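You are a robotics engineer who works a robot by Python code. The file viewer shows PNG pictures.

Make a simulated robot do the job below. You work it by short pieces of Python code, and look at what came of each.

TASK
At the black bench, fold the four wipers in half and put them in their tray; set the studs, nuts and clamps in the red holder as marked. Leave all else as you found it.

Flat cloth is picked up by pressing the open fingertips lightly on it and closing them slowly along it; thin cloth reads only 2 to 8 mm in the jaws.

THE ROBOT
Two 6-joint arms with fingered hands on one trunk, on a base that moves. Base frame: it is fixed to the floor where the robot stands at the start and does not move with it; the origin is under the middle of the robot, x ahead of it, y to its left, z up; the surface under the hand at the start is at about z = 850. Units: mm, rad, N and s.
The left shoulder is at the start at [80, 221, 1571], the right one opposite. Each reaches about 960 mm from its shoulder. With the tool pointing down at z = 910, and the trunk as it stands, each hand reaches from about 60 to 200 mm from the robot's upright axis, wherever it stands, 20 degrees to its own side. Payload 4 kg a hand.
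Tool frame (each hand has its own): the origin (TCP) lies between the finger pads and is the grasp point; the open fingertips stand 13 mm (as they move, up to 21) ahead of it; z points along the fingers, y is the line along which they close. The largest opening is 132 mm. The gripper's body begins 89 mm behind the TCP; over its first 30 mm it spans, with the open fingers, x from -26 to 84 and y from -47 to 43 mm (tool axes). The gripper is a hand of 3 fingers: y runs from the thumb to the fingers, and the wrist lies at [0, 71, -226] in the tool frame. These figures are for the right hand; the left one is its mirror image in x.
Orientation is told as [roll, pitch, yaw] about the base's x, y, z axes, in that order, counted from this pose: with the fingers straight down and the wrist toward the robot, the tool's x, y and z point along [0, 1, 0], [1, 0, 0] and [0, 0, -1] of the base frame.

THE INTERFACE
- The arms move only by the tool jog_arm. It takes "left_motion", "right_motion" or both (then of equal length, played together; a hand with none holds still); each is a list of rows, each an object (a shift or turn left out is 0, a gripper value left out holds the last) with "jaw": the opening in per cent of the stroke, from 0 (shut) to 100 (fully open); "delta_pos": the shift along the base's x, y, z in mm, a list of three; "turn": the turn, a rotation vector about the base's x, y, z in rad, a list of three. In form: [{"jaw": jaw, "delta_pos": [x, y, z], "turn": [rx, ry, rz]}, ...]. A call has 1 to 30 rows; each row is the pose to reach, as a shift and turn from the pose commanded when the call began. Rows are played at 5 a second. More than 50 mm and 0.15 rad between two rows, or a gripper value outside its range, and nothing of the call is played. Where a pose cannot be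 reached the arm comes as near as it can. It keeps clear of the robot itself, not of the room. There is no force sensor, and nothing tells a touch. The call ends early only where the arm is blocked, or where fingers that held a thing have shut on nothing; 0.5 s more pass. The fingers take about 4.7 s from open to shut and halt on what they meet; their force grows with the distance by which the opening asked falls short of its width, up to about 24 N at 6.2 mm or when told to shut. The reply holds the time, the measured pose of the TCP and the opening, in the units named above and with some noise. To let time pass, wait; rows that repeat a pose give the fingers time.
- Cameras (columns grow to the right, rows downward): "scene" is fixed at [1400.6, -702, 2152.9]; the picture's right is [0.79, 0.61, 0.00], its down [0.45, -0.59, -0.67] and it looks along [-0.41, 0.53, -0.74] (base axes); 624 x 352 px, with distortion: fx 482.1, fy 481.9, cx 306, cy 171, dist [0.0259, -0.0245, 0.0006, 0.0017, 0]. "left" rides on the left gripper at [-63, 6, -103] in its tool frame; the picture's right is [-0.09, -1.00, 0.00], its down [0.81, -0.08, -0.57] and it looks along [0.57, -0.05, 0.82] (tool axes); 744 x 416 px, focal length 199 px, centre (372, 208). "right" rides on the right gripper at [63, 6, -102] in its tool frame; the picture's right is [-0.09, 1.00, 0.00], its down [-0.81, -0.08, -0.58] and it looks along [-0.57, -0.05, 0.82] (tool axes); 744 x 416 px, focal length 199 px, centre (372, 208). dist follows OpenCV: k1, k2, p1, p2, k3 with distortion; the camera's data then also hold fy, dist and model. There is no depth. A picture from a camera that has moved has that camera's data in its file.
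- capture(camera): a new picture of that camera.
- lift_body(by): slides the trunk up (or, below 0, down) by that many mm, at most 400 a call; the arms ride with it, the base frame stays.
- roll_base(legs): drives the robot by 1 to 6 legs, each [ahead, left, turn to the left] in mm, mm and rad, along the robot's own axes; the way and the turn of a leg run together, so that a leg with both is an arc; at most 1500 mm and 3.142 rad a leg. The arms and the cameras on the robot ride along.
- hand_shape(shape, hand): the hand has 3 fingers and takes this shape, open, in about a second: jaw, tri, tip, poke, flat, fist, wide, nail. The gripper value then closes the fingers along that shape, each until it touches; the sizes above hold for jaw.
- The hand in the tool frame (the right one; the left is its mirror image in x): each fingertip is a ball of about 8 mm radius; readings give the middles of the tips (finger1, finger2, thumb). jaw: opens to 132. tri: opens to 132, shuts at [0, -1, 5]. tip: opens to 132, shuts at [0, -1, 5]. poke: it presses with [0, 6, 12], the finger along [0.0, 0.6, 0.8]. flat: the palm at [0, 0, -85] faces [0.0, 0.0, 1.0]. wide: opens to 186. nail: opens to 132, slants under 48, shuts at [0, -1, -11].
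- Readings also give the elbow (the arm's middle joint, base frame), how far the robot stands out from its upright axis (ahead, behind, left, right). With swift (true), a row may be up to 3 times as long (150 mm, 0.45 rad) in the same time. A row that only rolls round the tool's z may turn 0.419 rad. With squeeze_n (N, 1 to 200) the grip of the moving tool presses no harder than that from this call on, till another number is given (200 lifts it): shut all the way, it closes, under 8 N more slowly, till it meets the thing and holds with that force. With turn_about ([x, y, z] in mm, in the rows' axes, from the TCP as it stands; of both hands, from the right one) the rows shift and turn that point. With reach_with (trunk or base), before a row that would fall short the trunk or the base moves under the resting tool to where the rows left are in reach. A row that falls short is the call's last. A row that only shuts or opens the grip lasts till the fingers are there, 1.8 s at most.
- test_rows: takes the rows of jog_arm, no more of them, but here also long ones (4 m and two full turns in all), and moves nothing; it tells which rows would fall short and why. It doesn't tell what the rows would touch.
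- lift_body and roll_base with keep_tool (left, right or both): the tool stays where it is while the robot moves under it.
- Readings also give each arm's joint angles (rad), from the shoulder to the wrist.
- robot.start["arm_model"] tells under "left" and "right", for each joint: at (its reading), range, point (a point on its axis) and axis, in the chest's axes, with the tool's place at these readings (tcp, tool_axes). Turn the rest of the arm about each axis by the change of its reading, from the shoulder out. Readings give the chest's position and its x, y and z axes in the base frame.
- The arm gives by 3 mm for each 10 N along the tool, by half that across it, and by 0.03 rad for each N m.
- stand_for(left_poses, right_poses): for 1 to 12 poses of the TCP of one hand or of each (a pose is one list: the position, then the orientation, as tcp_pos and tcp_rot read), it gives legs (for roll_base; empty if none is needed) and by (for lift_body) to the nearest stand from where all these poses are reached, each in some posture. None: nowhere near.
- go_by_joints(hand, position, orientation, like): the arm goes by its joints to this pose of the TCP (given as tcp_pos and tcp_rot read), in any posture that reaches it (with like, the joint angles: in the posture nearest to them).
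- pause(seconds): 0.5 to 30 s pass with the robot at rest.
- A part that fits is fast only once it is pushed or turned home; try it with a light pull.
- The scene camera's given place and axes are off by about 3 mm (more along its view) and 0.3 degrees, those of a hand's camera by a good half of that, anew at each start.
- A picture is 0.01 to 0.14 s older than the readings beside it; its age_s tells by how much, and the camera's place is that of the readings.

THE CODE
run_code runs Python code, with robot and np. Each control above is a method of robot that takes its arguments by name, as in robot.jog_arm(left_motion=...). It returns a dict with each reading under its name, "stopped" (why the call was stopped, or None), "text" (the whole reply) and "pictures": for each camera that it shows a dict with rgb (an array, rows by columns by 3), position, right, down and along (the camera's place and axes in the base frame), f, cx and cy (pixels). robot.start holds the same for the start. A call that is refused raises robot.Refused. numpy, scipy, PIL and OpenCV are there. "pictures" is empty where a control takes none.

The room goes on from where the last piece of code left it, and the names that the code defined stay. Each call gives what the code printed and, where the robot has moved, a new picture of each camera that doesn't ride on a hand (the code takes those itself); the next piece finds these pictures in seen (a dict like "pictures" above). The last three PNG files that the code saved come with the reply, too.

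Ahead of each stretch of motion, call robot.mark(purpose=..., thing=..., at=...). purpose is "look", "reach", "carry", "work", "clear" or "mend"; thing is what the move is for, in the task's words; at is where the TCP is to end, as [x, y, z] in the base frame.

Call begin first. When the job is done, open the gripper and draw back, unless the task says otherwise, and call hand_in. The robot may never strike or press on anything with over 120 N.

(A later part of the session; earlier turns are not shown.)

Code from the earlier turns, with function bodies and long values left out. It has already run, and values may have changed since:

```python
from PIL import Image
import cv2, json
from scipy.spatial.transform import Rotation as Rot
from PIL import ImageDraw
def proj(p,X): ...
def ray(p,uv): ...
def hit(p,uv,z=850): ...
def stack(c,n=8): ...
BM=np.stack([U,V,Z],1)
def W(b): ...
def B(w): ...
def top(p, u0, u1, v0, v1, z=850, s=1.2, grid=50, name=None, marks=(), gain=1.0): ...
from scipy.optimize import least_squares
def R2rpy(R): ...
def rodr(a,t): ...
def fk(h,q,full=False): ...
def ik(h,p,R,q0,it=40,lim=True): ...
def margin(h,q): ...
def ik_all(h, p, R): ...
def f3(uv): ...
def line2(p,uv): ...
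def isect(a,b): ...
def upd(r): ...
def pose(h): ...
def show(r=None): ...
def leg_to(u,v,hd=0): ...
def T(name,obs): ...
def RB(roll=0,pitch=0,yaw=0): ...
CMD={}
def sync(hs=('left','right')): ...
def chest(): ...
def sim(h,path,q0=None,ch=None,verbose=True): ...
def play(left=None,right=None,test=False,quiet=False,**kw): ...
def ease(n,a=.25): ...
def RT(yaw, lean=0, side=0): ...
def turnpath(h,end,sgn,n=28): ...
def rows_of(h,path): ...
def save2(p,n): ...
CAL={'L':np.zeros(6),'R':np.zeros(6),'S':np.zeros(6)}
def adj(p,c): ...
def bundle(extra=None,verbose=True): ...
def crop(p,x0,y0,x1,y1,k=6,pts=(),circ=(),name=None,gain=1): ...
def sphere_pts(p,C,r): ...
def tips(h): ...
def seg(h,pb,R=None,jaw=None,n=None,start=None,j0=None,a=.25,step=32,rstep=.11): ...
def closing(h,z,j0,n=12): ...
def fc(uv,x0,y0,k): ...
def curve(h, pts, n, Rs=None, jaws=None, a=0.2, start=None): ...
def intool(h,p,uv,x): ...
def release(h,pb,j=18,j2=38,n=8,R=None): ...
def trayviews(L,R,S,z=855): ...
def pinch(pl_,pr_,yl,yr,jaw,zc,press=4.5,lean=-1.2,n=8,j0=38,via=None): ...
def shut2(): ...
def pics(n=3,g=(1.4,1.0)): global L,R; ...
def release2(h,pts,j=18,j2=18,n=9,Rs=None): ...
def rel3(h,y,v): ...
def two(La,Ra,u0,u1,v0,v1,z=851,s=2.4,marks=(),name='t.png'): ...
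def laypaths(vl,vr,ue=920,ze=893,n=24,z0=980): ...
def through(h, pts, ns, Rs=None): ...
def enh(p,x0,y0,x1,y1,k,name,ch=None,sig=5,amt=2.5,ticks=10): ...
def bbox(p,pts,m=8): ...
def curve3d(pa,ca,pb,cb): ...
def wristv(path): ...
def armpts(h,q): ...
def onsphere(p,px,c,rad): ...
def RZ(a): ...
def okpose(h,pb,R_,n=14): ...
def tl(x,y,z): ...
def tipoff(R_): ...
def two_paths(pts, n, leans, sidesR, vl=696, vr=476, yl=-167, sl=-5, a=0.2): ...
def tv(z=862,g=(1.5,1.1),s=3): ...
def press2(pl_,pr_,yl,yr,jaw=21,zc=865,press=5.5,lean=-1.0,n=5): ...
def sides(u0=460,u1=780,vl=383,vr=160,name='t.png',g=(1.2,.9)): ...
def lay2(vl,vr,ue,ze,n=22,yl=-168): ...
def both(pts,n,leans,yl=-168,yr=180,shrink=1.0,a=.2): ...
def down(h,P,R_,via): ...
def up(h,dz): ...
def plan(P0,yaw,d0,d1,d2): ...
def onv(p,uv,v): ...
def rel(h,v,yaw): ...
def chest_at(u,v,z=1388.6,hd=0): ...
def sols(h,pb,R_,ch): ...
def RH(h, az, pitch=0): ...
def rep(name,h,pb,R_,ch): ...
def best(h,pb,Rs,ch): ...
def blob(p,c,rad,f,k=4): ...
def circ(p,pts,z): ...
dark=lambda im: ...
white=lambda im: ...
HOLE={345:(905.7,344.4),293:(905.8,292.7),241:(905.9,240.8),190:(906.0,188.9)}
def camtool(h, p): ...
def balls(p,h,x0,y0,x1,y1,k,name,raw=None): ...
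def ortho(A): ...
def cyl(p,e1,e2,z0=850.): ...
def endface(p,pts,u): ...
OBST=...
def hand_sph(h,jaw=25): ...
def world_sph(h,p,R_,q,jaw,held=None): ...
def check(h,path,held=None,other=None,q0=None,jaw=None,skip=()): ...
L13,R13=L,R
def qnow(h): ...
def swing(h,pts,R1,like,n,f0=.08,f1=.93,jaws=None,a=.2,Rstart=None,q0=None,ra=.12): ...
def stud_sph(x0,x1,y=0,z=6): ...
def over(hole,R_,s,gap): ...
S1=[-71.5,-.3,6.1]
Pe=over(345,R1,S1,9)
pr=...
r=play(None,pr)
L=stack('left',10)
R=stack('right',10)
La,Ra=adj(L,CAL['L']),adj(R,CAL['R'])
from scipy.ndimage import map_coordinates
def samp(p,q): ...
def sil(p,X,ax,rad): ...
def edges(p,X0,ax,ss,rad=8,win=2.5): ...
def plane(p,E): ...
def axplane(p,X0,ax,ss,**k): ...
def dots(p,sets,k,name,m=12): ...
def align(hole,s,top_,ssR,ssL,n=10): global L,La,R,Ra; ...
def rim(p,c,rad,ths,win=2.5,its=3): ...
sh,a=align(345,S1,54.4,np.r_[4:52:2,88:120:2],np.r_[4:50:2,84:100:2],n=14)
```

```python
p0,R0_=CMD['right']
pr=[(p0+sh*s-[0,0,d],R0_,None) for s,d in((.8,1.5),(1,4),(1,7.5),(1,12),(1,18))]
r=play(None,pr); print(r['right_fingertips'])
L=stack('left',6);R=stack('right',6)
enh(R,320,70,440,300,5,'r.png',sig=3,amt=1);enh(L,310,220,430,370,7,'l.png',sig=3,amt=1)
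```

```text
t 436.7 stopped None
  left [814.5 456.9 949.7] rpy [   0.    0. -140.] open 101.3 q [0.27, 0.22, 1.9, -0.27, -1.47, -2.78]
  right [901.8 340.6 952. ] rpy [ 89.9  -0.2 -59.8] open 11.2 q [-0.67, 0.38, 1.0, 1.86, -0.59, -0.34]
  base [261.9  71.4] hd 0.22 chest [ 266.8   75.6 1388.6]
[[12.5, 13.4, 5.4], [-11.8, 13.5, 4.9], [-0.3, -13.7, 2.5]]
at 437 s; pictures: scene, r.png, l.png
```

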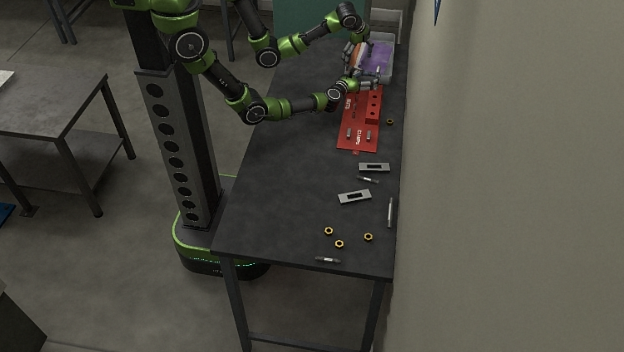

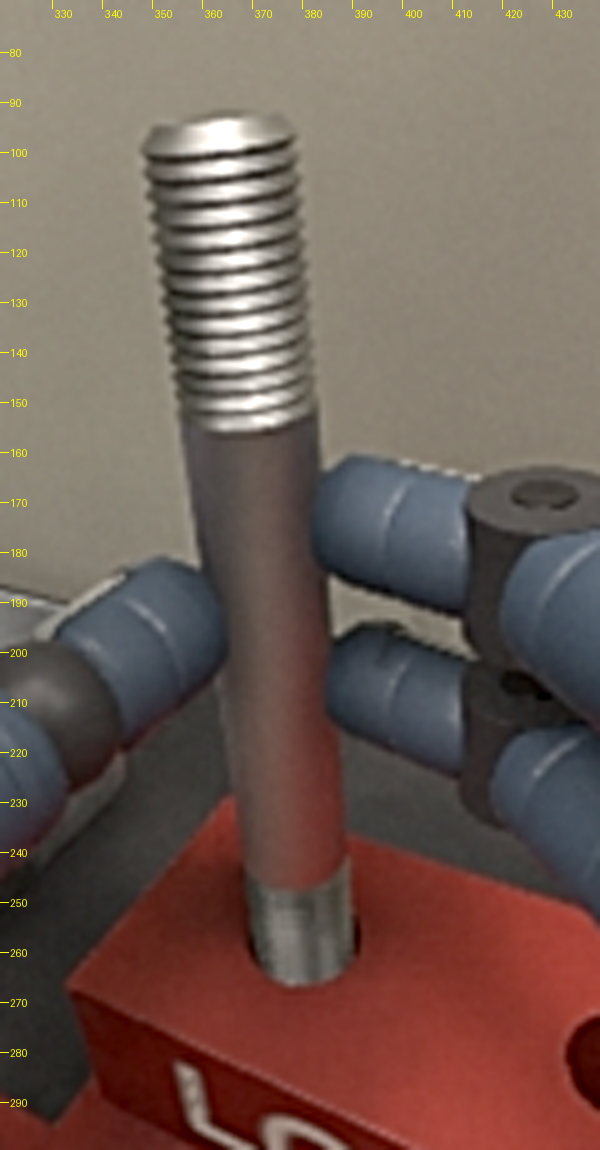

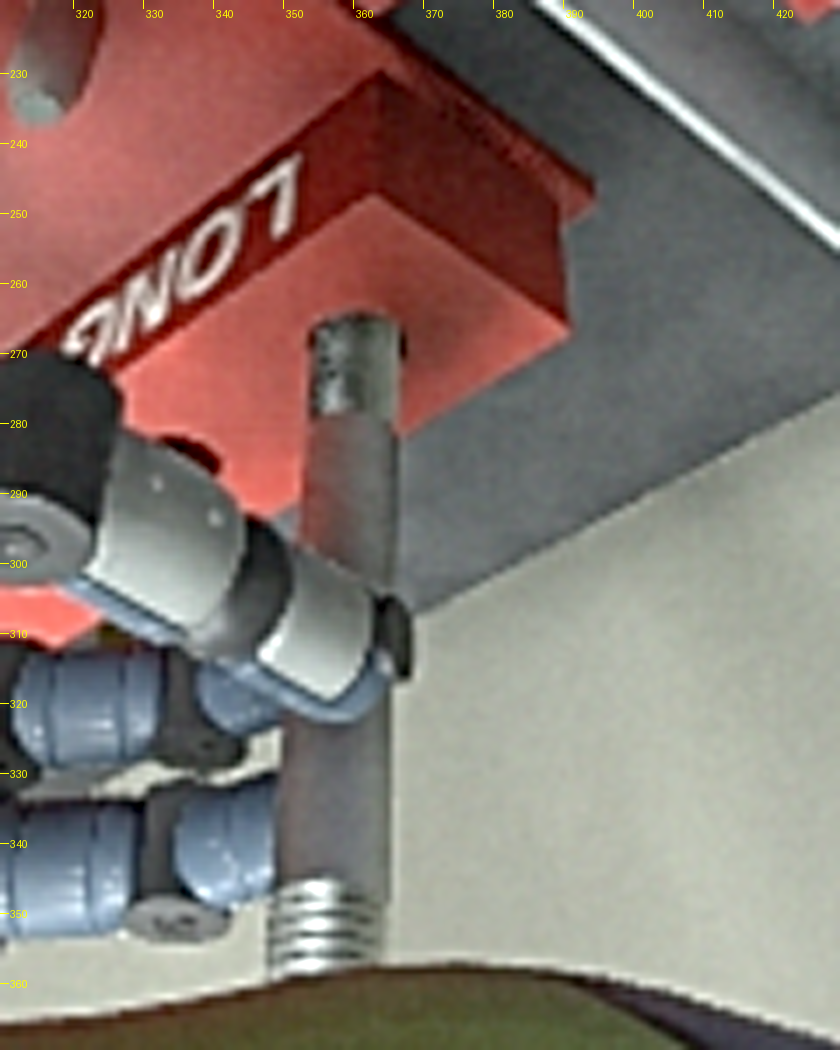

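```python
p0,R0_=CMD['right']
pr=[(p0-[0,0,d],R0_,None) for d in (7,15,21,24)]; pr+=[(pr[-1][0],R0_,24)]
r=play(None,pr); print(r['right_fingertips'])
L=stack('left',6);R=stack('right',6);La,Ra=adj(L,CAL['L']),adj(R,CAL['R'])
enh(R,320,70,440,300,5,'r.png',sig=3,amt=1);enh(L,310,220,430,370,7,'l.png',sig=3,amt=1)
ch=chest()
for y in(155,165,172,180,190): rep('yaw%d'%y,'right',(960,-268,864),RT(y),ch)
rep('drag','right',(1006,-298,872),RT(90,15),ch)
R13a=adj(R13,CAL['R'])
for q in[(494,1.5),(421.7,47.5),(515,178)]: print(B(hit(R13a,q,866)))
```

```text
t 438.6 stopped None
  left [814.5 456.9 949.7] rpy [   0.    0. -140.] open 101.3 q [0.27, 0.22, 1.9, -0.27, -1.47, -2.78]
  right [901.8 340.2 928.7] rpy [ 89.9  -0.2 -59.8] open 31.3 q [-0.66, 0.42, 0.88, 1.98, -0.62, -0.49]
  base [261.9  71.4] hd 0.22 chest [ 266.7   75.4 1388.6]
[[12.3, 24.1, 5.3], [-11.8, 23.9, 5.3], [0.0, -25.6, 3.5]]
yaw155         r [0.16, 0.52, 1.19, -0.2, -1.03, -2.83] m0.18
yaw165         r --
yaw172         r --
yaw180         r [0.22, 0.51, 1.19, 0.16, -1.03, 2.89] m0.11
yaw190         r [0.24, 0.53, 1.17, -2.84, 1.06, -0.47] m0.02 | [0.24, 0.53, 1.17, 0.3, -1.06, 2.67] m0.33
drag           r [0.13, 0.7, 0.88, 2.45, 1.29, 1.63] m0.41 | [0.13, 0.69, 0.88, -0.69, -1.29, -1.51] m0.72
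[ 826.  -223.5  866. ]
[ 841.4 -257.5  866. ]
[ 924.6 -180.2  866. ]
at 439 s; pictures: scene, r.png, l.png
```

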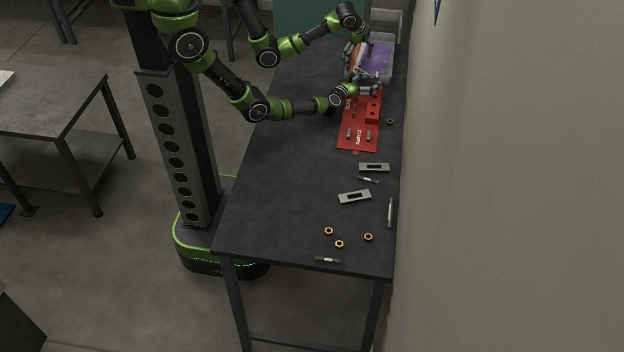

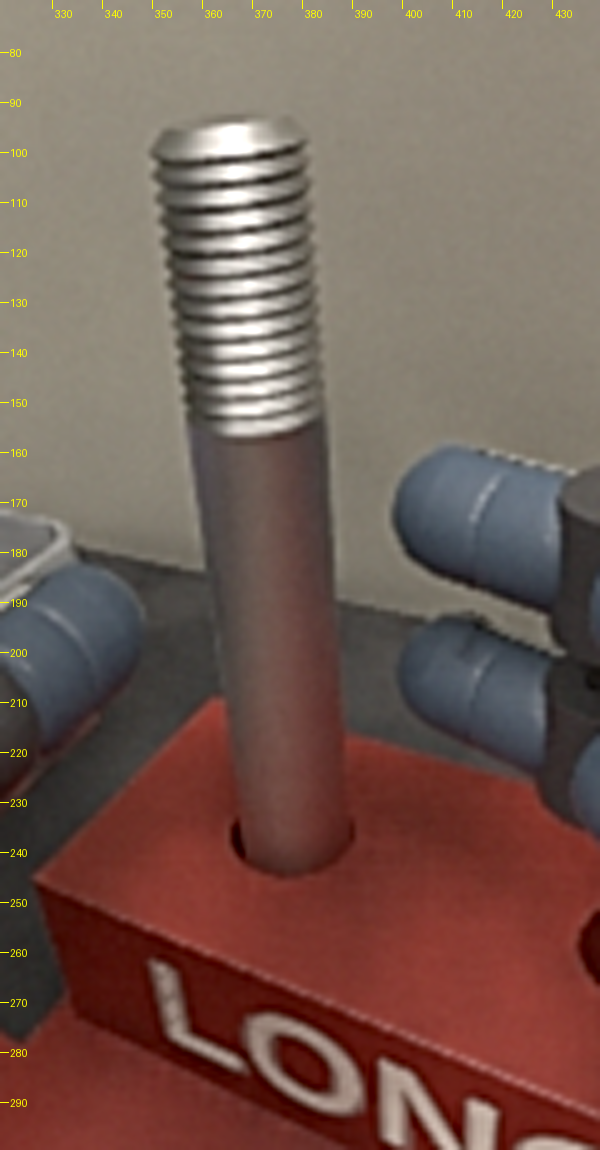

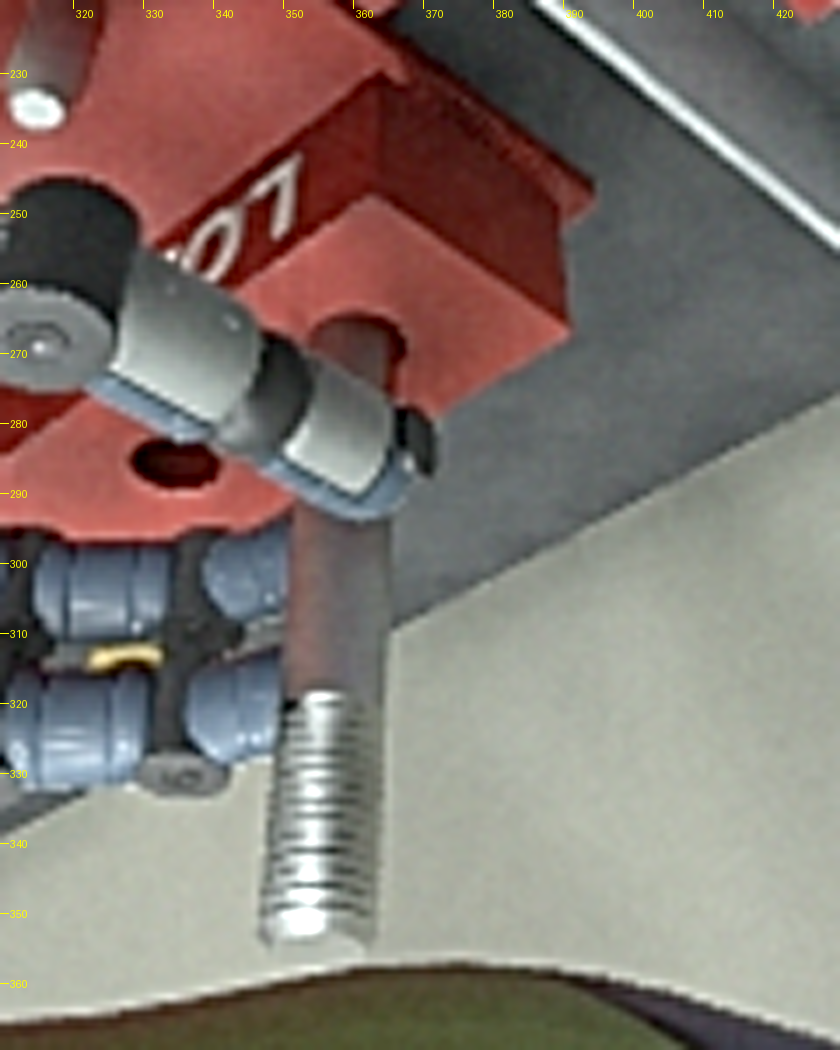

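```python
OBST['s345']=((897,336,880),(915,353,983))
def back(d,up=0): p,R_=CMD['right']; return B(p-R_[:,2]*d)+[0,0,up]
Rd=RT(90,15)
pr=swing('right',[back(30,2),back(75,25),[840,130,990],[880,-120,975],[960,-285,935],[997,-319,903]],Rd,[-.69,-1.29,-1.5],30,f0=.1,f1=.97,jaws=[24,24,24,22,20,19,19])
qs=check('right',pr)
d=through('right',[[1005.6,-319,871],[955,-319,871]],[3,3],Rs=[Rd,Rd]); check('right',pr+d[2:3]);
```

```text
turn 3.28 rad [ 0.2  0.7  1.  -0.7 -1.4 -1.6]
right err 0.0001 maxstep 0.14 margins [1.18, 1.16, 0.85, 0.87, 0.38, 1.26] end [0.17, 0.67, 1.02, -0.66, -1.36, -1.61] min|j6| 0.56
   rows 30 step 33 rot 0.138 {'plate': (24, 0, 15), 'block': (16, 0, 10), 'pegs': (18, 0, 13), 'tabN': (46, 12, 11), 'tray': (60, 0, 11), 'wall': (13, 29, 1), 'bench': (23, 0, 18), 's345': (2, 0, 2), 'other': (50, 3, 11)}
right err 0.0001 maxstep 0.17 margins [1.18, 1.16, 0.82, 0.87, 0.38, 1.26] end [0.17, 0.71, 0.86, -0.68, -1.26, -1.53] min|j6| 0.56
   rows 31 step 33 rot 0.138 {'plate': (24, 0, 15), 'block': (16, 0, 10), 'pegs': (18, 0, 13), 'tabN': (46, 12, 11), 'tray': (60, 0, 11), 'wall': (5, 30, 1), 'bench': (5, 30, 0), 's345': (2, 0, 2), 'other': (50, 3, 11)}
at 439 s; pictures: none, as the robot has not moved
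```

```python
robot.mark(purpose='reach',thing='long stud by the wall',at=W([1005.6,-319,871]).tolist())
r=play(None,pr); print(r['right_fingertips'])
R=stack('right',10);Ra=adj(R,CAL['R']);R15=R
crop(R,0,0,744,416,k=2,name='r.png',gain=1.2);top(Ra,900,1045,-400,-170,z=858,s=5,grid=10,name='t.png',gain=1.3)
```

```text
t 445.6 stopped None
  left [814.4 455.7 950.1] rpy [  -0.1    0.  -140. ] open 101.3 q [0.27, 0.22, 1.9, -0.27, -1.47, -2.78]
  right [ 996.8 -319.1  903.9] rpy [-15.    0.2  90.2] open 26.9 q [0.17, 0.65, 1.07, -0.66, -1.37, -1.63]
  base [261.9  71.4] hd 0.22 chest [ 267.5   73.8 1388.6]
[[11.8, 21.5, 5.5], [-11.8, 21.0, 5.2], [0.1, -21.7, 3.4]]
at 446 s; pictures: scene, r.png, t.png
```

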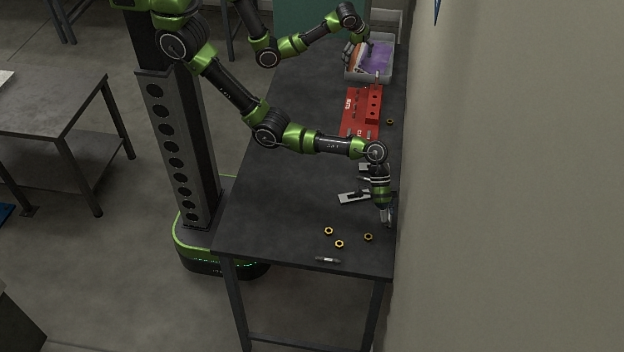

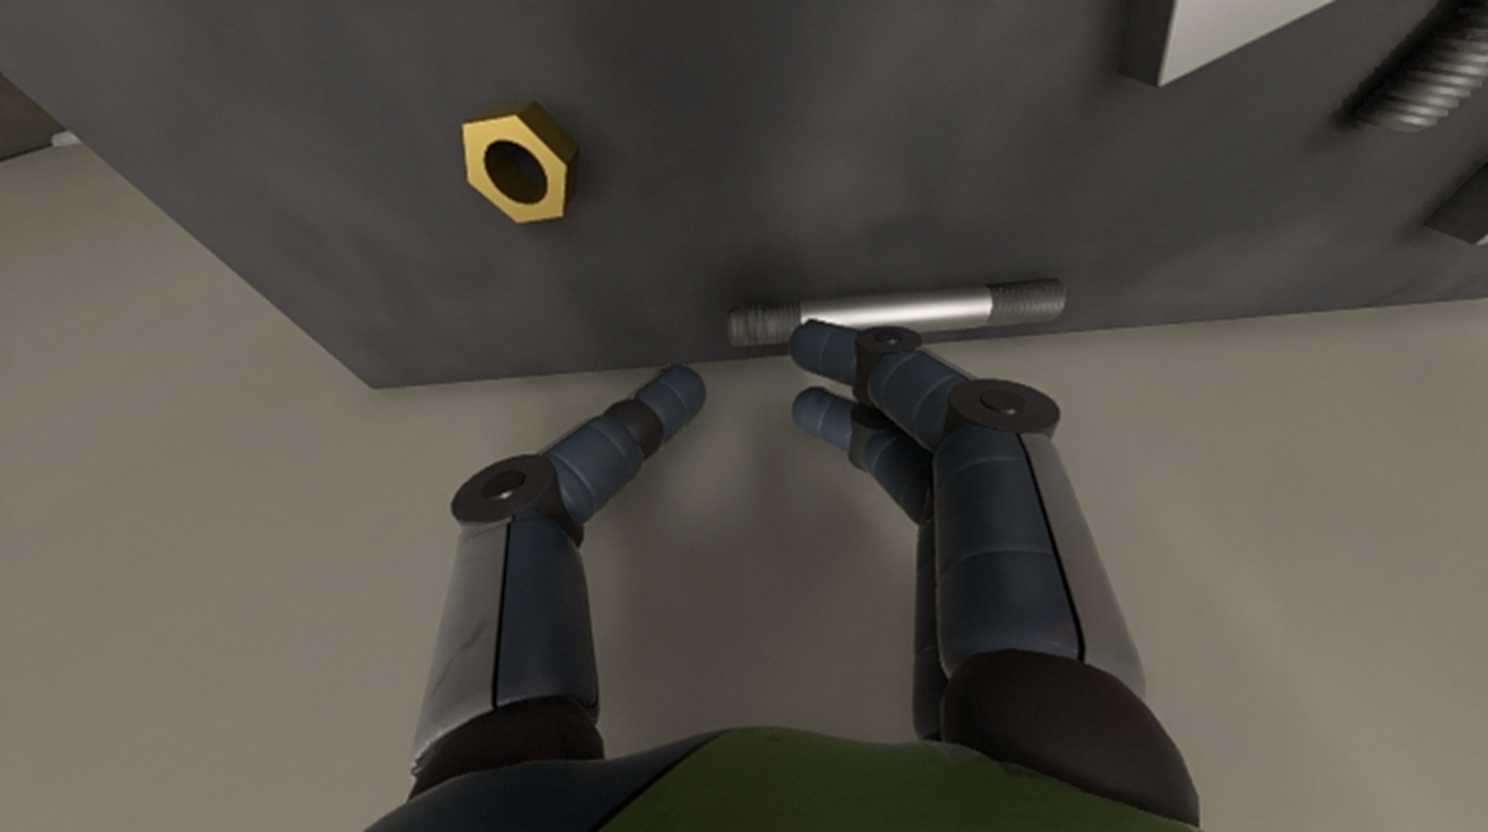

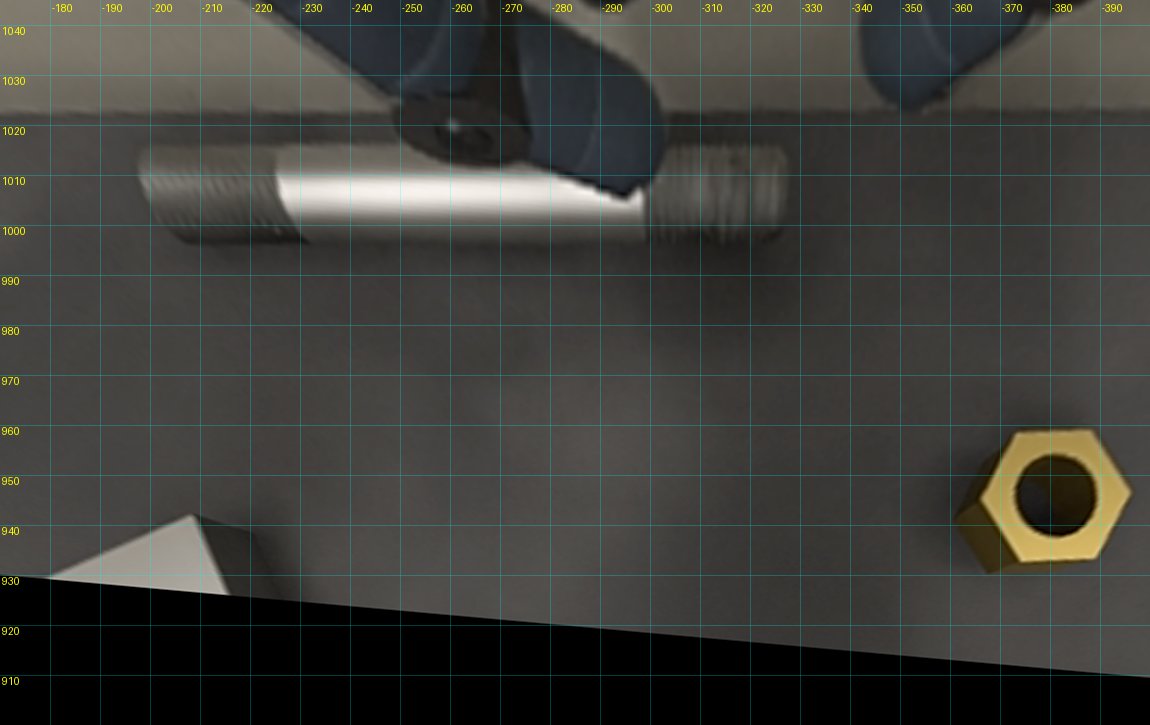

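```python
pr=through('right',[[1001.6,-319,880],[1001.9,-319,871.6]],[3,2],Rs=[Rd,Rd])
for u,y,z in((999,90,871.3),(991,89,871.2),(980,87,871.1),(967,85,871),(955,83,870.9)):
    R_=RT(y,15); pr.append((W([u,-298,z])-W(RT(y)[:,1]@BM*21),R_,None))
check('right',pr)
robot.mark(purpose='work',thing='draw the long stud away from the wall',at=W([925,-319,871]).tolist())
r=play(None,pr); print(r['right_fingertips'])
R=stack('right',6);Ra=adj(R,CAL['R'])
crop(R,0,0,744,416,k=2,name='r.png',gain=1.2);top(Ra,900,1045,-400,-170,z=858,s=5,grid=10,name='t.png',gain=1.3)
```

```text
right err 0.0001 maxstep 0.08 margins [1.69, 1.48, 0.86, 2.18, 0.57, 1.41] end [0.18, 0.54, 1.16, -0.66, -1.43, -1.53] min|j6| 1.28
   rows 10 step 14 rot 0.035 {'wall': (9, 4, 1), 'bench': (5, 5, 0)}
t 448.2 stopped None
  left [814.3 455.7 950.3] rpy [  -0.1    0.  -140. ] open 101.3 q [0.27, 0.22, 1.9, -0.27, -1.47, -2.78]
  right [ 952.6 -317.5  871.3] rpy [-15.   -1.9  83.3] open 26.9 q [0.18, 0.52, 1.18, -0.65, -1.44, -1.54]
  base [261.9  71.4] hd 0.22 chest [ 267.    73.9 1388.6]
[[11.8, 21.5, 5.5], [-11.8, 21.0, 5.2], [0.1, -21.7, 3.4]]
at 448 s; pictures: scene, r.png, t.png
```

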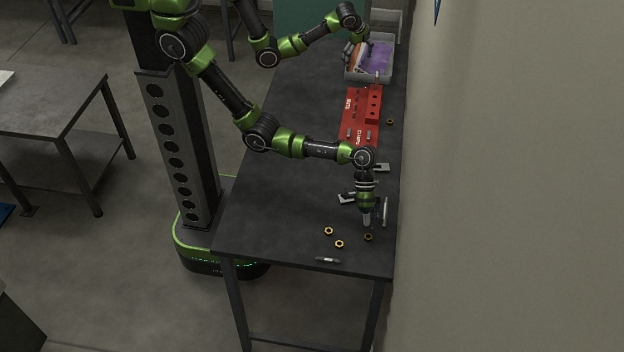

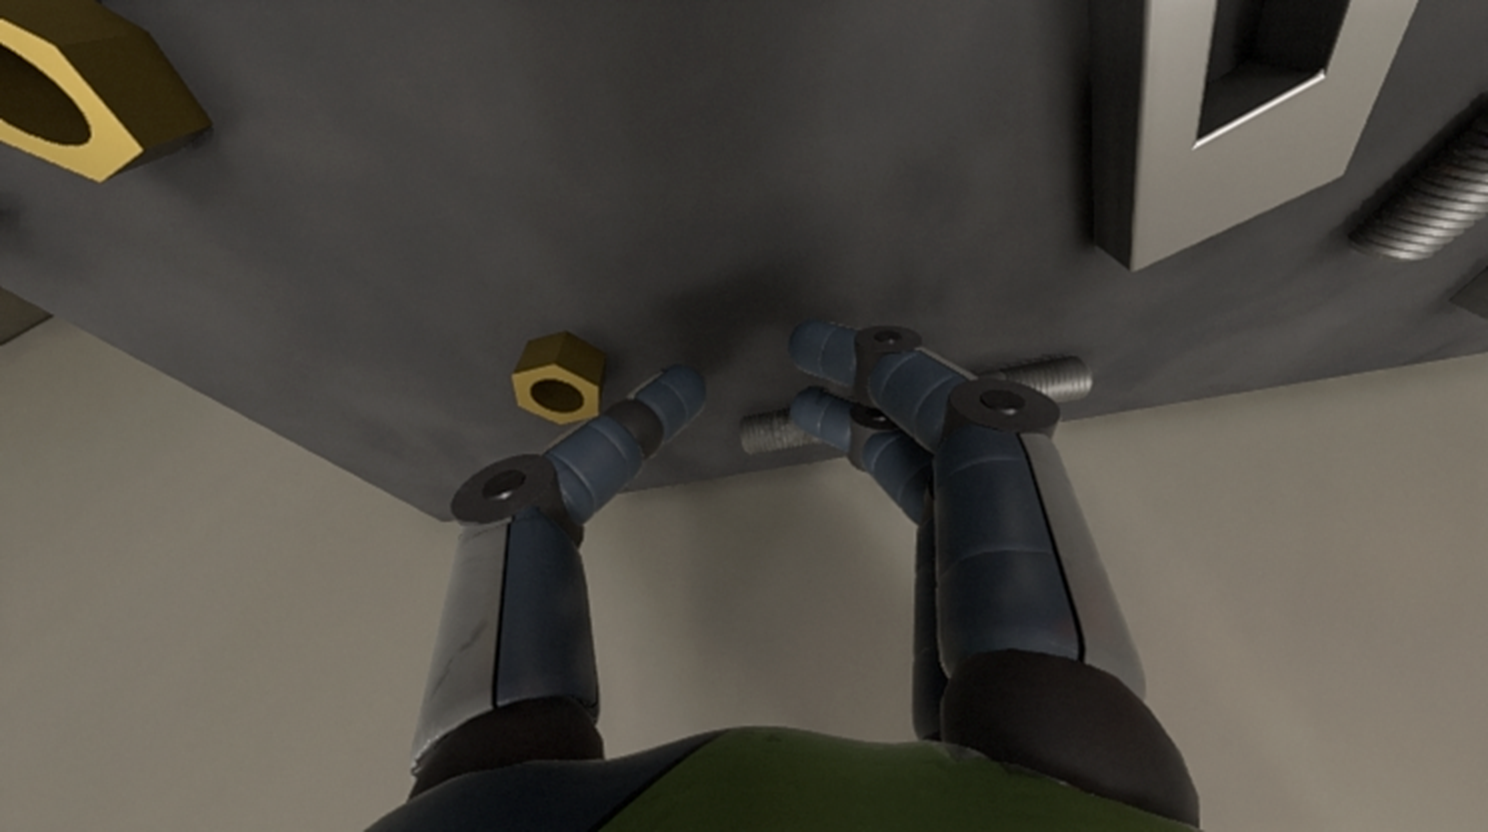

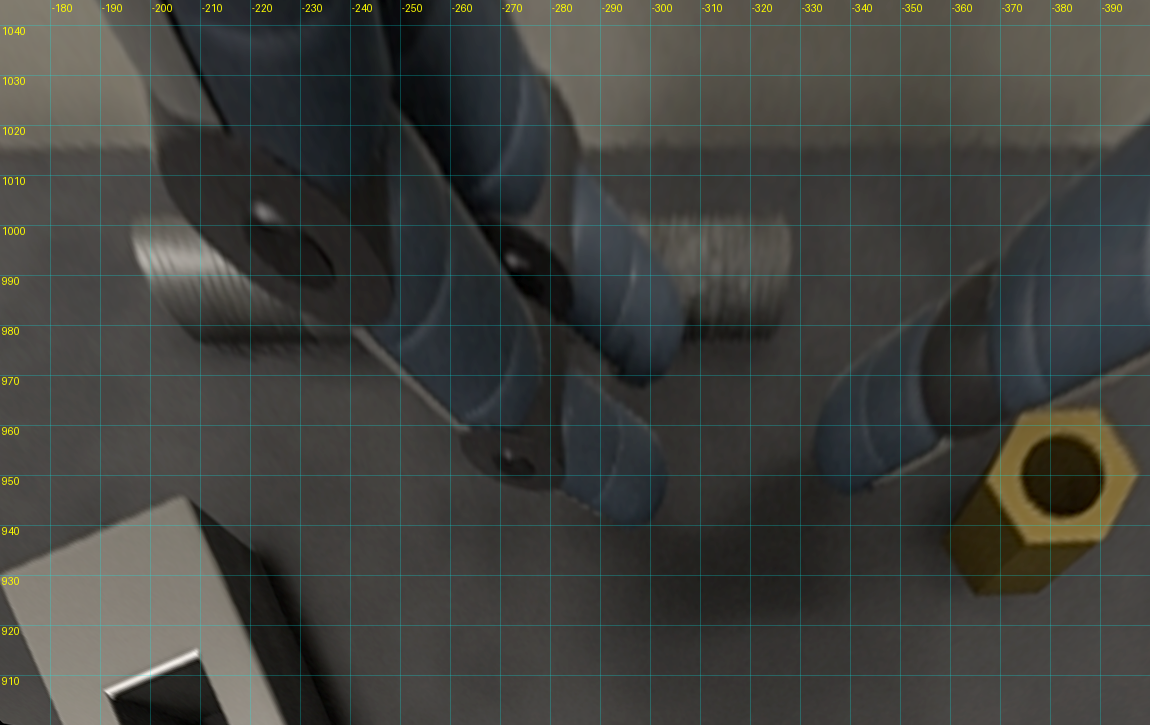

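```python
def RQ(yaw,beta=0,gam=0): return RT(yaw)@Rot.from_euler('yx',[-beta,gam],degrees=True).as_matrix()
def at_thumb(P,R_,g): return B(W(P)-R_@np.array([0,-g-.7,3.8]))
def jg(g): return (2*g-16)/1.32
Ra_=RQ(120,8,-2.8); print(B(Ra_[:,2]),[B(W(at_thumb([1008,-316,860.3],Ra_,48))+Ra_@np.array(t)).round(1).tolist() for t in([12,48,5.2],[-12,48,5.2],[0,-48.7,3.8])])
Ps=at_thumb([1008,-316,860.3],Ra_,48); print(Ps)
pr=curve('right',[[956,-310,888],[972,-285,896],Ps+[-1,0,22],Ps],13,Rs=[RT(88,13),RQ(108,10,-1),Ra_,Ra_],jaws=[20,32,52,jg(48),jg(48)])
n0=len(pr)
for s in ease(8,.25):
    g=48-7*s; R_=RQ(120-30*s,8-4*s,-2.8+.3*s); pr.append((W(at_thumb([1008-60*s,-316-3*s,860.3],R_,g)),R_,jg(g)))
OBST['wall']=((1029.8,-900,0),(1200,900,2000))
check('right',pr)
p,R_,j=pr[-1]; print([B(p+R_@np.array(t)).round(1).tolist() for t in([12,41,5.2],[-12,41,5.2],[0,-41.7,3.8])]); print([round(x[2]) for x in pr])
```

```text
[ 0.1  0.1 -1. ] [[949.5, -238.1, 862.0], [970.2, -226.3, 865.3], [1008.0, -316.0, 860.3]]
[ 983.3 -274.3  866.4]
right err 0.0001 maxstep 0.09 margins [1.69, 1.54, 0.98, 2.2, 0.5, 0.86] end [0.12, 0.63, 1.02, -0.64, -1.5, -1.66] min|j6| 1.16
   rows 21 step 9 rot 0.104 {'wall': (5, 12, 11), 'bench': (1, 12, 2)}
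[[936.1, -236.3, 861.7], [960.1, -236.4, 863.3], [948.0, -319.0, 860.3]]
[22, 25, 30, 35, 40, 46, 51, 55, 59, 61, 61, 61, 61, 60, 59, 57, 55, 54, 52, 51, 50]
at 448 s; pictures: none, as the robot has not moved
```

```python
pr=[(p,R_,jg(48) if i<n0 else j) for i,(p,R_,j) in enumerate(pr)]
r=play(None,pr); print(r['right_fingertips'])
R=stack('right',6);Ra=adj(R,CAL['R']);S=stack('scene',6)
crop(R,0,0,744,416,k=2,name='r.png',gain=1.2);top(Ra,880,1045,-400,-170,z=858,s=5,grid=10,name='t.png',gain=1.3)
```

```text
t 453.1 stopped None
  left [814.3 456.2 950. ] rpy [   0.    0. -140.] open 101.3 q [0.27, 0.22, 1.9, -0.27, -1.47, -2.78]
  right [ 948.3 -275.5  868. ] rpy [-4.  -2.3 90.1] open 41.8 q [0.12, 0.61, 1.06, -0.64, -1.52, -1.67]
  base [261.9  71.4] hd 0.22 chest [ 267.3   74.4 1388.7]
[[12.1, 27.0, 5.3], [-12.1, 29.3, 5.0], [0.1, -28.3, 2.7]]
at 453 s; pictures: scene, r.png, t.png
```

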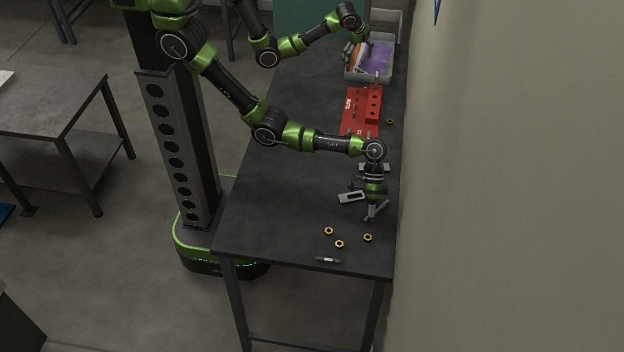

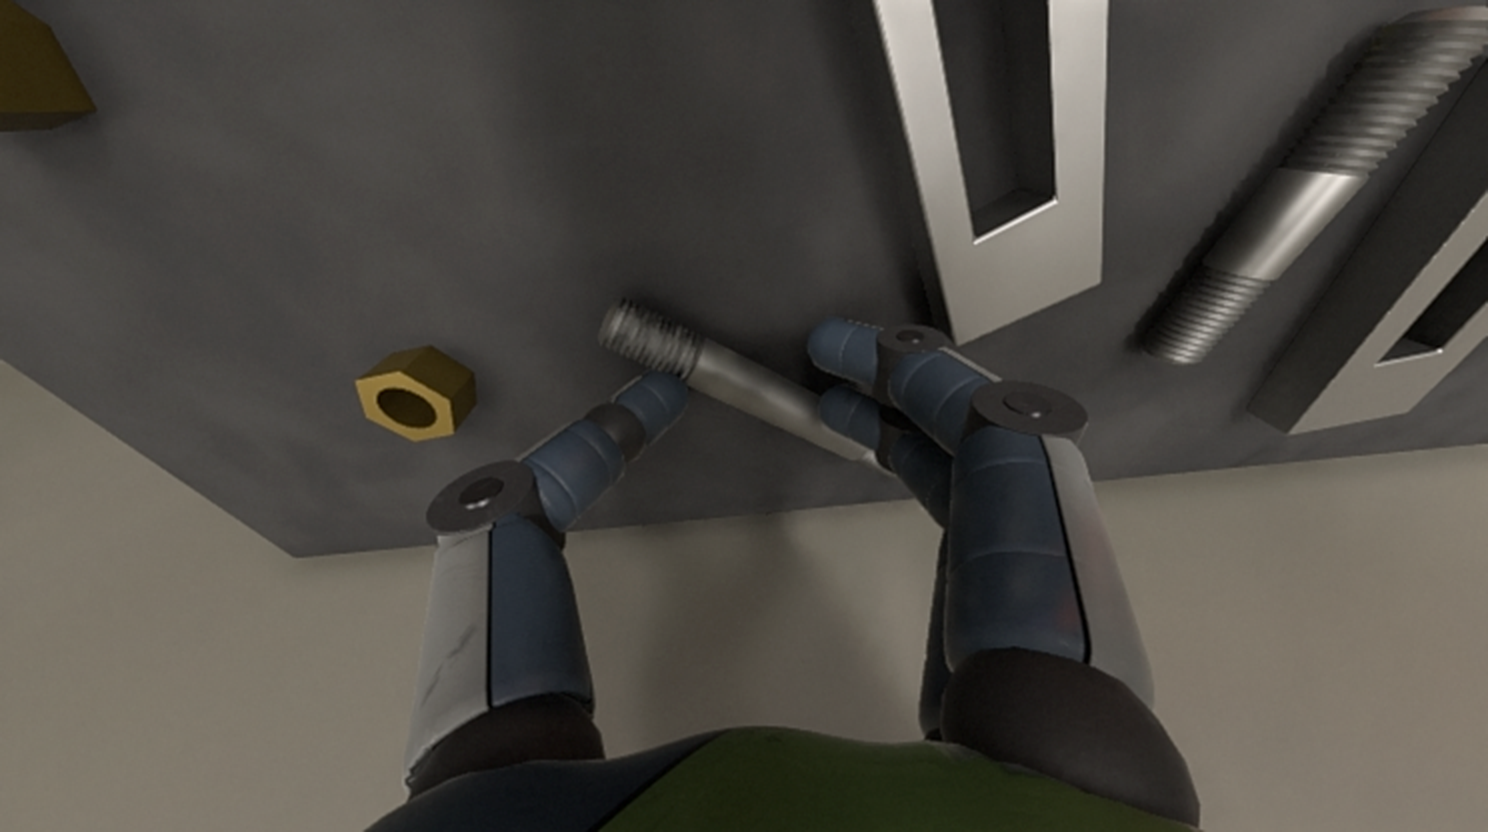

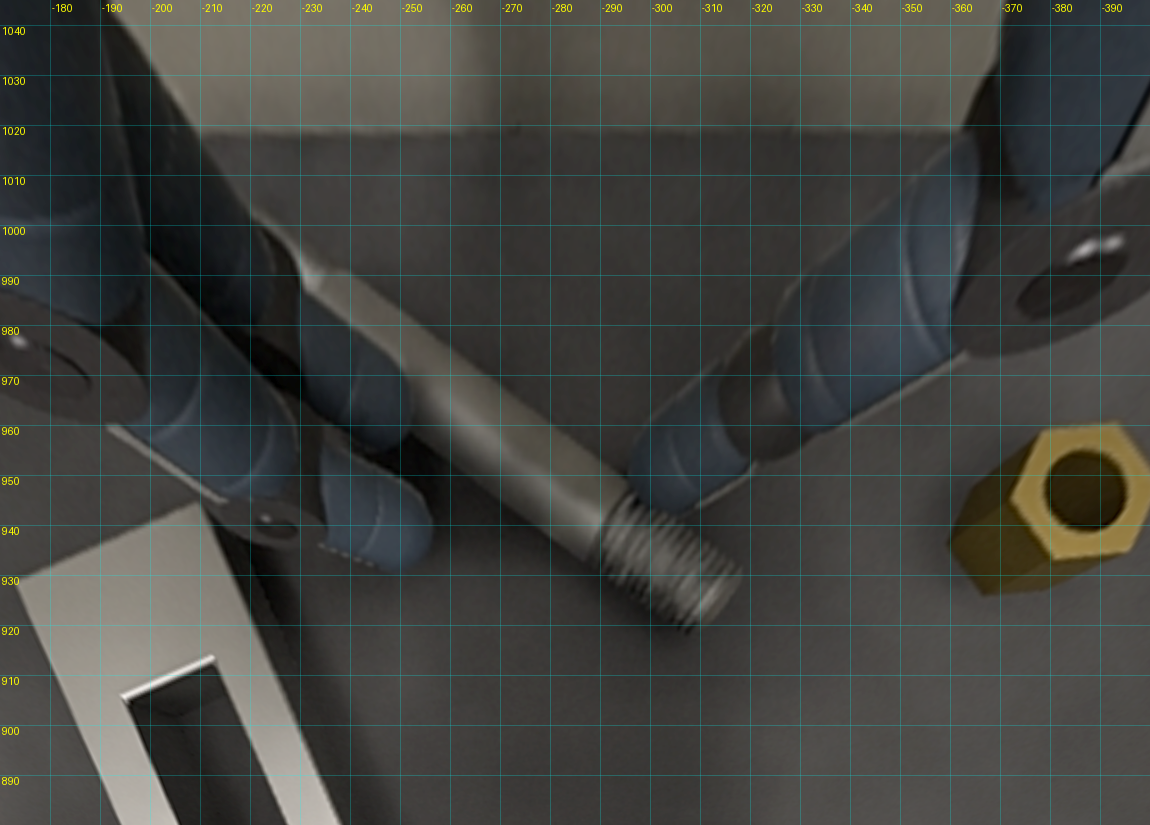

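```python
Rg=RT(141.5)
pr=curve('right',[[953,-273,868],[957.4,-270.4,866]],9,Rs=[RQ(115,2,-1.2),Rg],a=.25)
pr=[(p,R_,j) for (p,R_,_),j in zip(pr,[54,54,54,38,34,30,27,25,25])]
check('right',pr)
robot.mark(purpose='reach',thing='long stud',at=W([957.4,-270.4,863.6]).tolist())
r=play(None,pr); print(r['right_fingertips'])
R=stack('right',6);Ra=adj(R,CAL['R'])
top(Ra,880,1045,-400,-170,z=858,s=5,grid=10,name='t.png',gain=1.3)
def tooltop(p,z,name,x0=-90,x1=90,y0=-60,y1=60,s=5,gain=1.3,h='right',raw=None):
    t,Rt=camtool(h,raw); ex=Rt[:,0]*[1,1,0];ex/=np.linalg.norm(ex); ey=np.cross([0,0,-1.],ex)
    xs=x1-(np.arange(int((x1-x0)*s))+.5)/s; ys=y0+(np.arange(int((y1-y0)*s))+.5)/s
    X=np.r_[t[:2],z]+xs[:,None,None]*ex+ys[None,:,None]*ey; m=proj(p,X).astype(np.float32)
    im=(255*(cv2.remap(p['rgb'],m[...,0],m[...,1],cv2.INTER_CUBIC)/255.)**(1/gain)).astype(np.uint8); I=Image.fromarray(im); d=ImageDraw.Draw(I,'RGBA')
    for x in range(x0,x1,10): d.line([(0,(x1-x)*s),(I.width,(x1-x)*s)],fill=(0,255,255,140 if x==0 else 45)); d.text((2,(x1-x)*s),str(x),fill=(255,255,0,255))
    for y in range(y0,y1,10): d.line([((y-y0)*s,0),((y-y0)*s,I.height)],fill=(0,255,255,140 if y==0 else 45)); d.text(((y-y0)*s+2,2),str(y),fill=(255,255,0,255))
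    I.save(name); print('tool at',B(t))
tooltop(Ra,858,'r.png',raw=R)
```

```text
right err 0.0000 maxstep 0.15 margins [1.73, 1.54, 0.99, 2.22, 0.52, 0.46] end [0.14, 0.53, 1.18, -0.37, -1.11, -2.54] min|j6| 1.11
   rows 9 step 2 rot 0.146 {'wall': (18, 8, 11), 'bench': (2, 0, 2)}
t 455.5 stopped None
  left [814.5 455.7 950.1] rpy [  -0.1    0.  -140. ] open 101.3 q [0.27, 0.22, 1.9, -0.27, -1.47, -2.78]
  right [ 957.8 -269.5  866.7] rpy [  0.2   0.3 141.3] open 32.0 q [0.14, 0.51, 1.21, -0.38, -1.12, -2.54]
  base [261.9  71.4] hd 0.22 chest [ 267.3   73.9 1388.6]
[[11.6, 24.1, 4.5], [-12.0, 24.0, 4.6], [-0.3, -26.1, 4.0]]
tool at [ 957.4 -269.5  866.5]
at 456 s; pictures: scene, t.png, r.png
```

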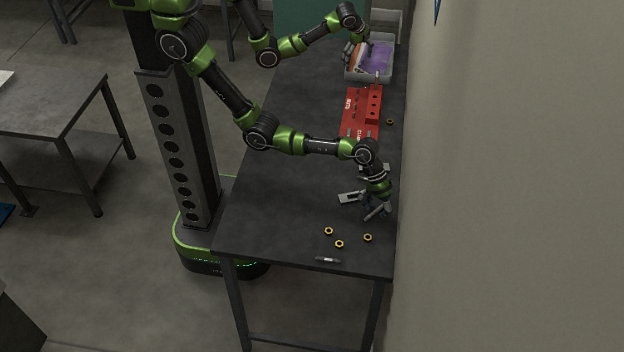

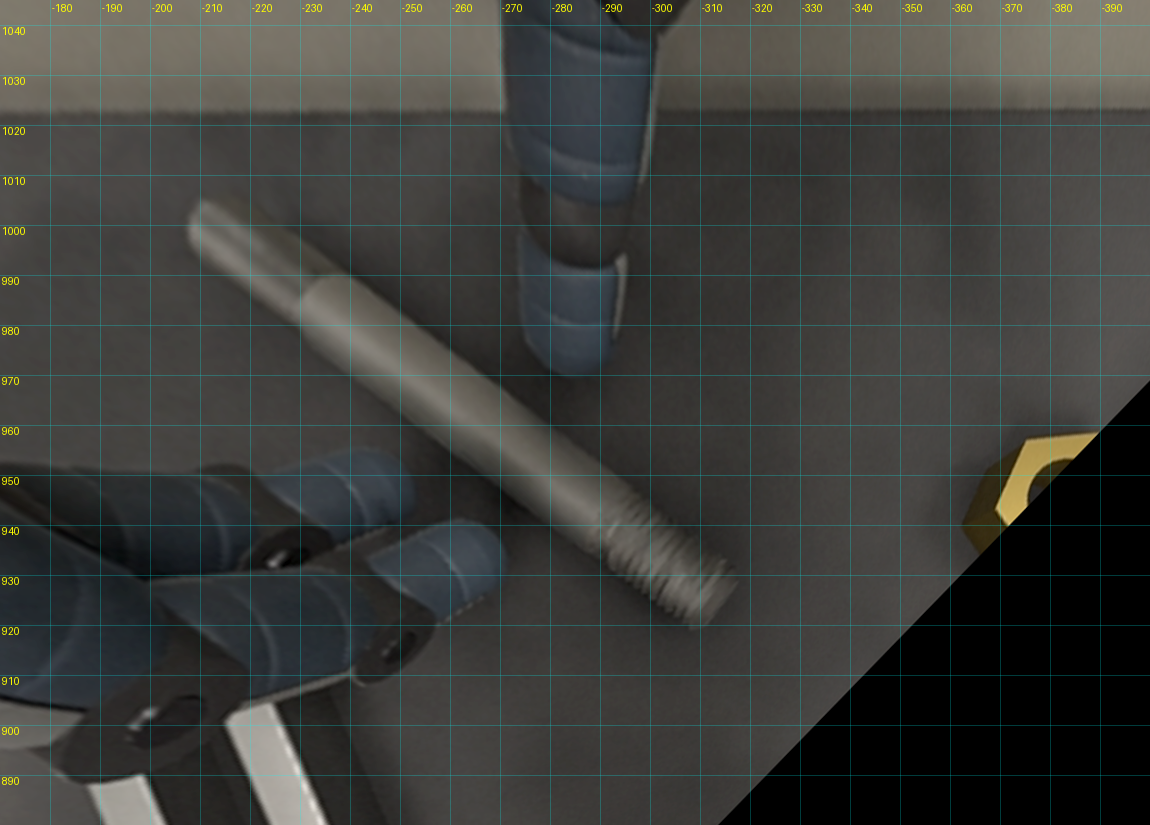

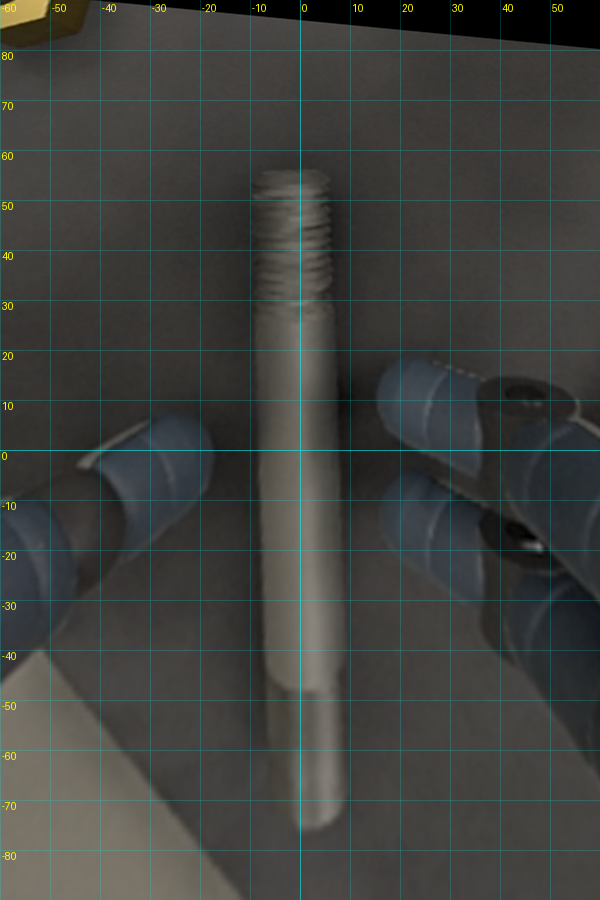

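```python
Rg=RT(142.6); P=W([957.0,-270.6,863.3])
r=play(None,[(P,Rg,22),(P,Rg,0)],squeeze_n=20); print(r['right_fingertips'])
R=stack('right',6);Ra=adj(R,CAL['R']);tooltop(Ra,858,'r.png',raw=R)
S2=[-70.5,-.5,6.2]; R1=RH('right',30); Pe=over(293,R1,S2,9)+[1.2,-2.4,0]; print(Pe)
pr=swing('right',[[954,-270,890],[905,-250,938],[835,-130,980],[825,70,1005],[872,240,1003],Pe],R1,[1.6,-.7,0],36,f0=.06,f1=.97)
qs=check('right',pr,held=stud_sph(-70.5,55.5),jaw=11); print(np.round(qs[::4],2))
```

```text
t 457.5 stopped None
  left [814.5 455.7 950.2] rpy [  -0.1    0.  -140. ] open 101.3 q [0.27, 0.22, 1.9, -0.27, -1.47, -2.78]
  right [ 957.1 -269.9  864. ] rpy [  0.2   0.2 142.3] open 12.6 q [0.14, 0.51, 1.2, -0.37, -1.11, -2.56]
  base [261.9  71.4] hd 0.22 chest [ 267.3   73.9 1388.6]
[[11.6, 12.8, 5.2], [-12.2, 12.6, 5.1], [-0.1, -13.9, 3.8]]
tool at [ 956.6 -269.8  864. ]
[901.9 286.8 968.9]
turn 3.90 rad [-0.6  0.3  1.2  1.7 -0.7 -0.2]
right err 0.0000 maxstep 0.11 margins [1.29, 1.07, 0.73, 1.17, 0.55, 0.41] end [-0.58, 0.28, 1.19, 1.7, -0.65, -0.16] min|j6| 0.65
   rows 36 step 25 rot 0.130 {'plate': (41, 35, 23), 'block': (9, 35, 23), 'pegs': (49, 35, 15), 'tabN': (61, 22, 11), 'wall': (23, 0, 11), 'bench': (5, 0, 23), 's345': (25, 35, 2)}
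[[ 0.1  0.5  1.2 -0.4 -1.1 -2.6]
 [ 0.2  0.5  1.4 -0.2 -1.2 -2.6]
 [ 0.3  0.3  1.7  0.2 -1.4 -2.4]
 [ 0.4  0.1  1.8  0.6 -1.4 -2. ]
 [ 0.3  0.   1.8  0.8 -1.4 -1.6]
 [ 0.  -0.1  1.8  1.  -1.2 -1.2]
 [-0.2 -0.1  1.7  1.1 -0.9 -0.8]
 [-0.5  0.1  1.5  1.3 -0.8 -0.4]
 [-0.6  0.2  1.3  1.6 -0.7 -0.1]]
at 458 s; pictures: scene, r.png
```

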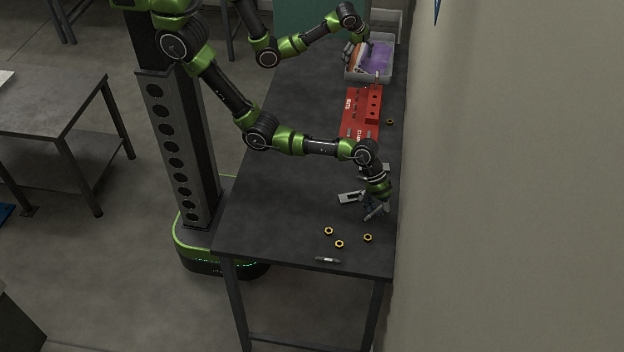

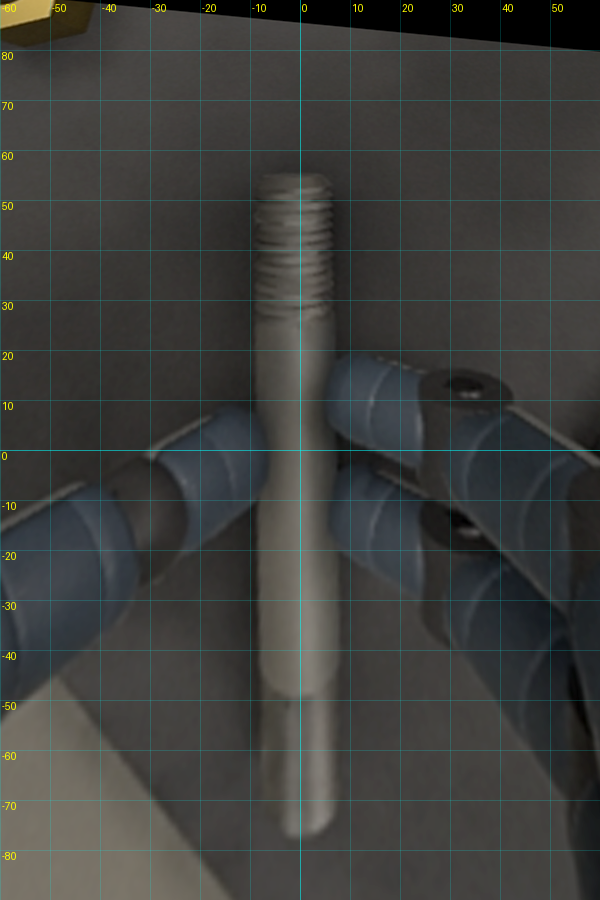

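```python
Pe=over(293,R1,S2,9)+[1.5,-1.9,0]
robot.mark(purpose='carry',thing='long stud',at=W(Pe-[0,0,41]).tolist())
r=play(None,curve('right',[[956,-270,880],[948,-268,898]],4,Rs=[Rg,RT(141,1)]),quiet=True)
pr=swing('right',[[905,-250,940],[835,-130,980],[825,70,1005],[872,240,1003],Pe],R1,[1.6,-.7,0],30,f0=0,f1=1,ra=.1)
qs=check('right',pr,held=stud_sph(-70.5,55.5),jaw=11)
r=play(None,pr); print(r['right_fingertips'])
sh,a=align(293,S2,55.5,np.r_[4:52:2,88:120:2],np.r_[4:50:2,84:100:2],n=14)
```

```text
turn 3.90 rad [-0.6  0.3  1.2  1.7 -0.7 -0.2]
right err 0.0000 maxstep 0.13 margins [1.29, 1.09, 0.75, 1.17, 0.56, 0.43] end [-0.58, 0.28, 1.19, 1.7, -0.65, -0.16] min|j6| 0.65
   rows 30 step 28 rot 0.140 {'plate': (41, 29, 23), 'block': (9, 29, 23), 'pegs': (49, 29, 15), 'tabN': (59, 18, 11), 'wall': (38, 0, 11), 'bench': (36, 0, 31), 's345': (25, 29, 2)}
t 466.0 stopped None
  left [814.4 456.6 949.8] rpy [   0.    0. -140.] open 101.3 q [0.27, 0.22, 1.9, -0.27, -1.47, -2.78]
  right [901.7 288.4 968.9] rpy [ 89.9  -0.  -59.8] open 12.9 q [-0.58, 0.27, 1.22, 1.69, -0.65, -0.14]
  base [261.9  71.4] hd 0.22 chest [ 266.8   75.3 1388.6]
[[11.6, 12.8, 5.2], [-12.2, 12.6, 5.1], [-0.1, -13.9, 3.8]]
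   edges 21 23 res 0.14 0.15 width 16.0
   hole [906.1 293.5 889.4] dia 17.6 41
   edges 32 34 res 0.23 0.15 width 15.6
   hole [907.  292.4 889.4] dia 18.2 39
tilt deg (u,v) [-0.2  0.5] shift needed (u,v) [0.4 1.1] end in tool [-70.5   0.1   6.4] axis in tool [ 1. -0.  0.]
at 466 s; pictures: scene, l.png, r.png
```

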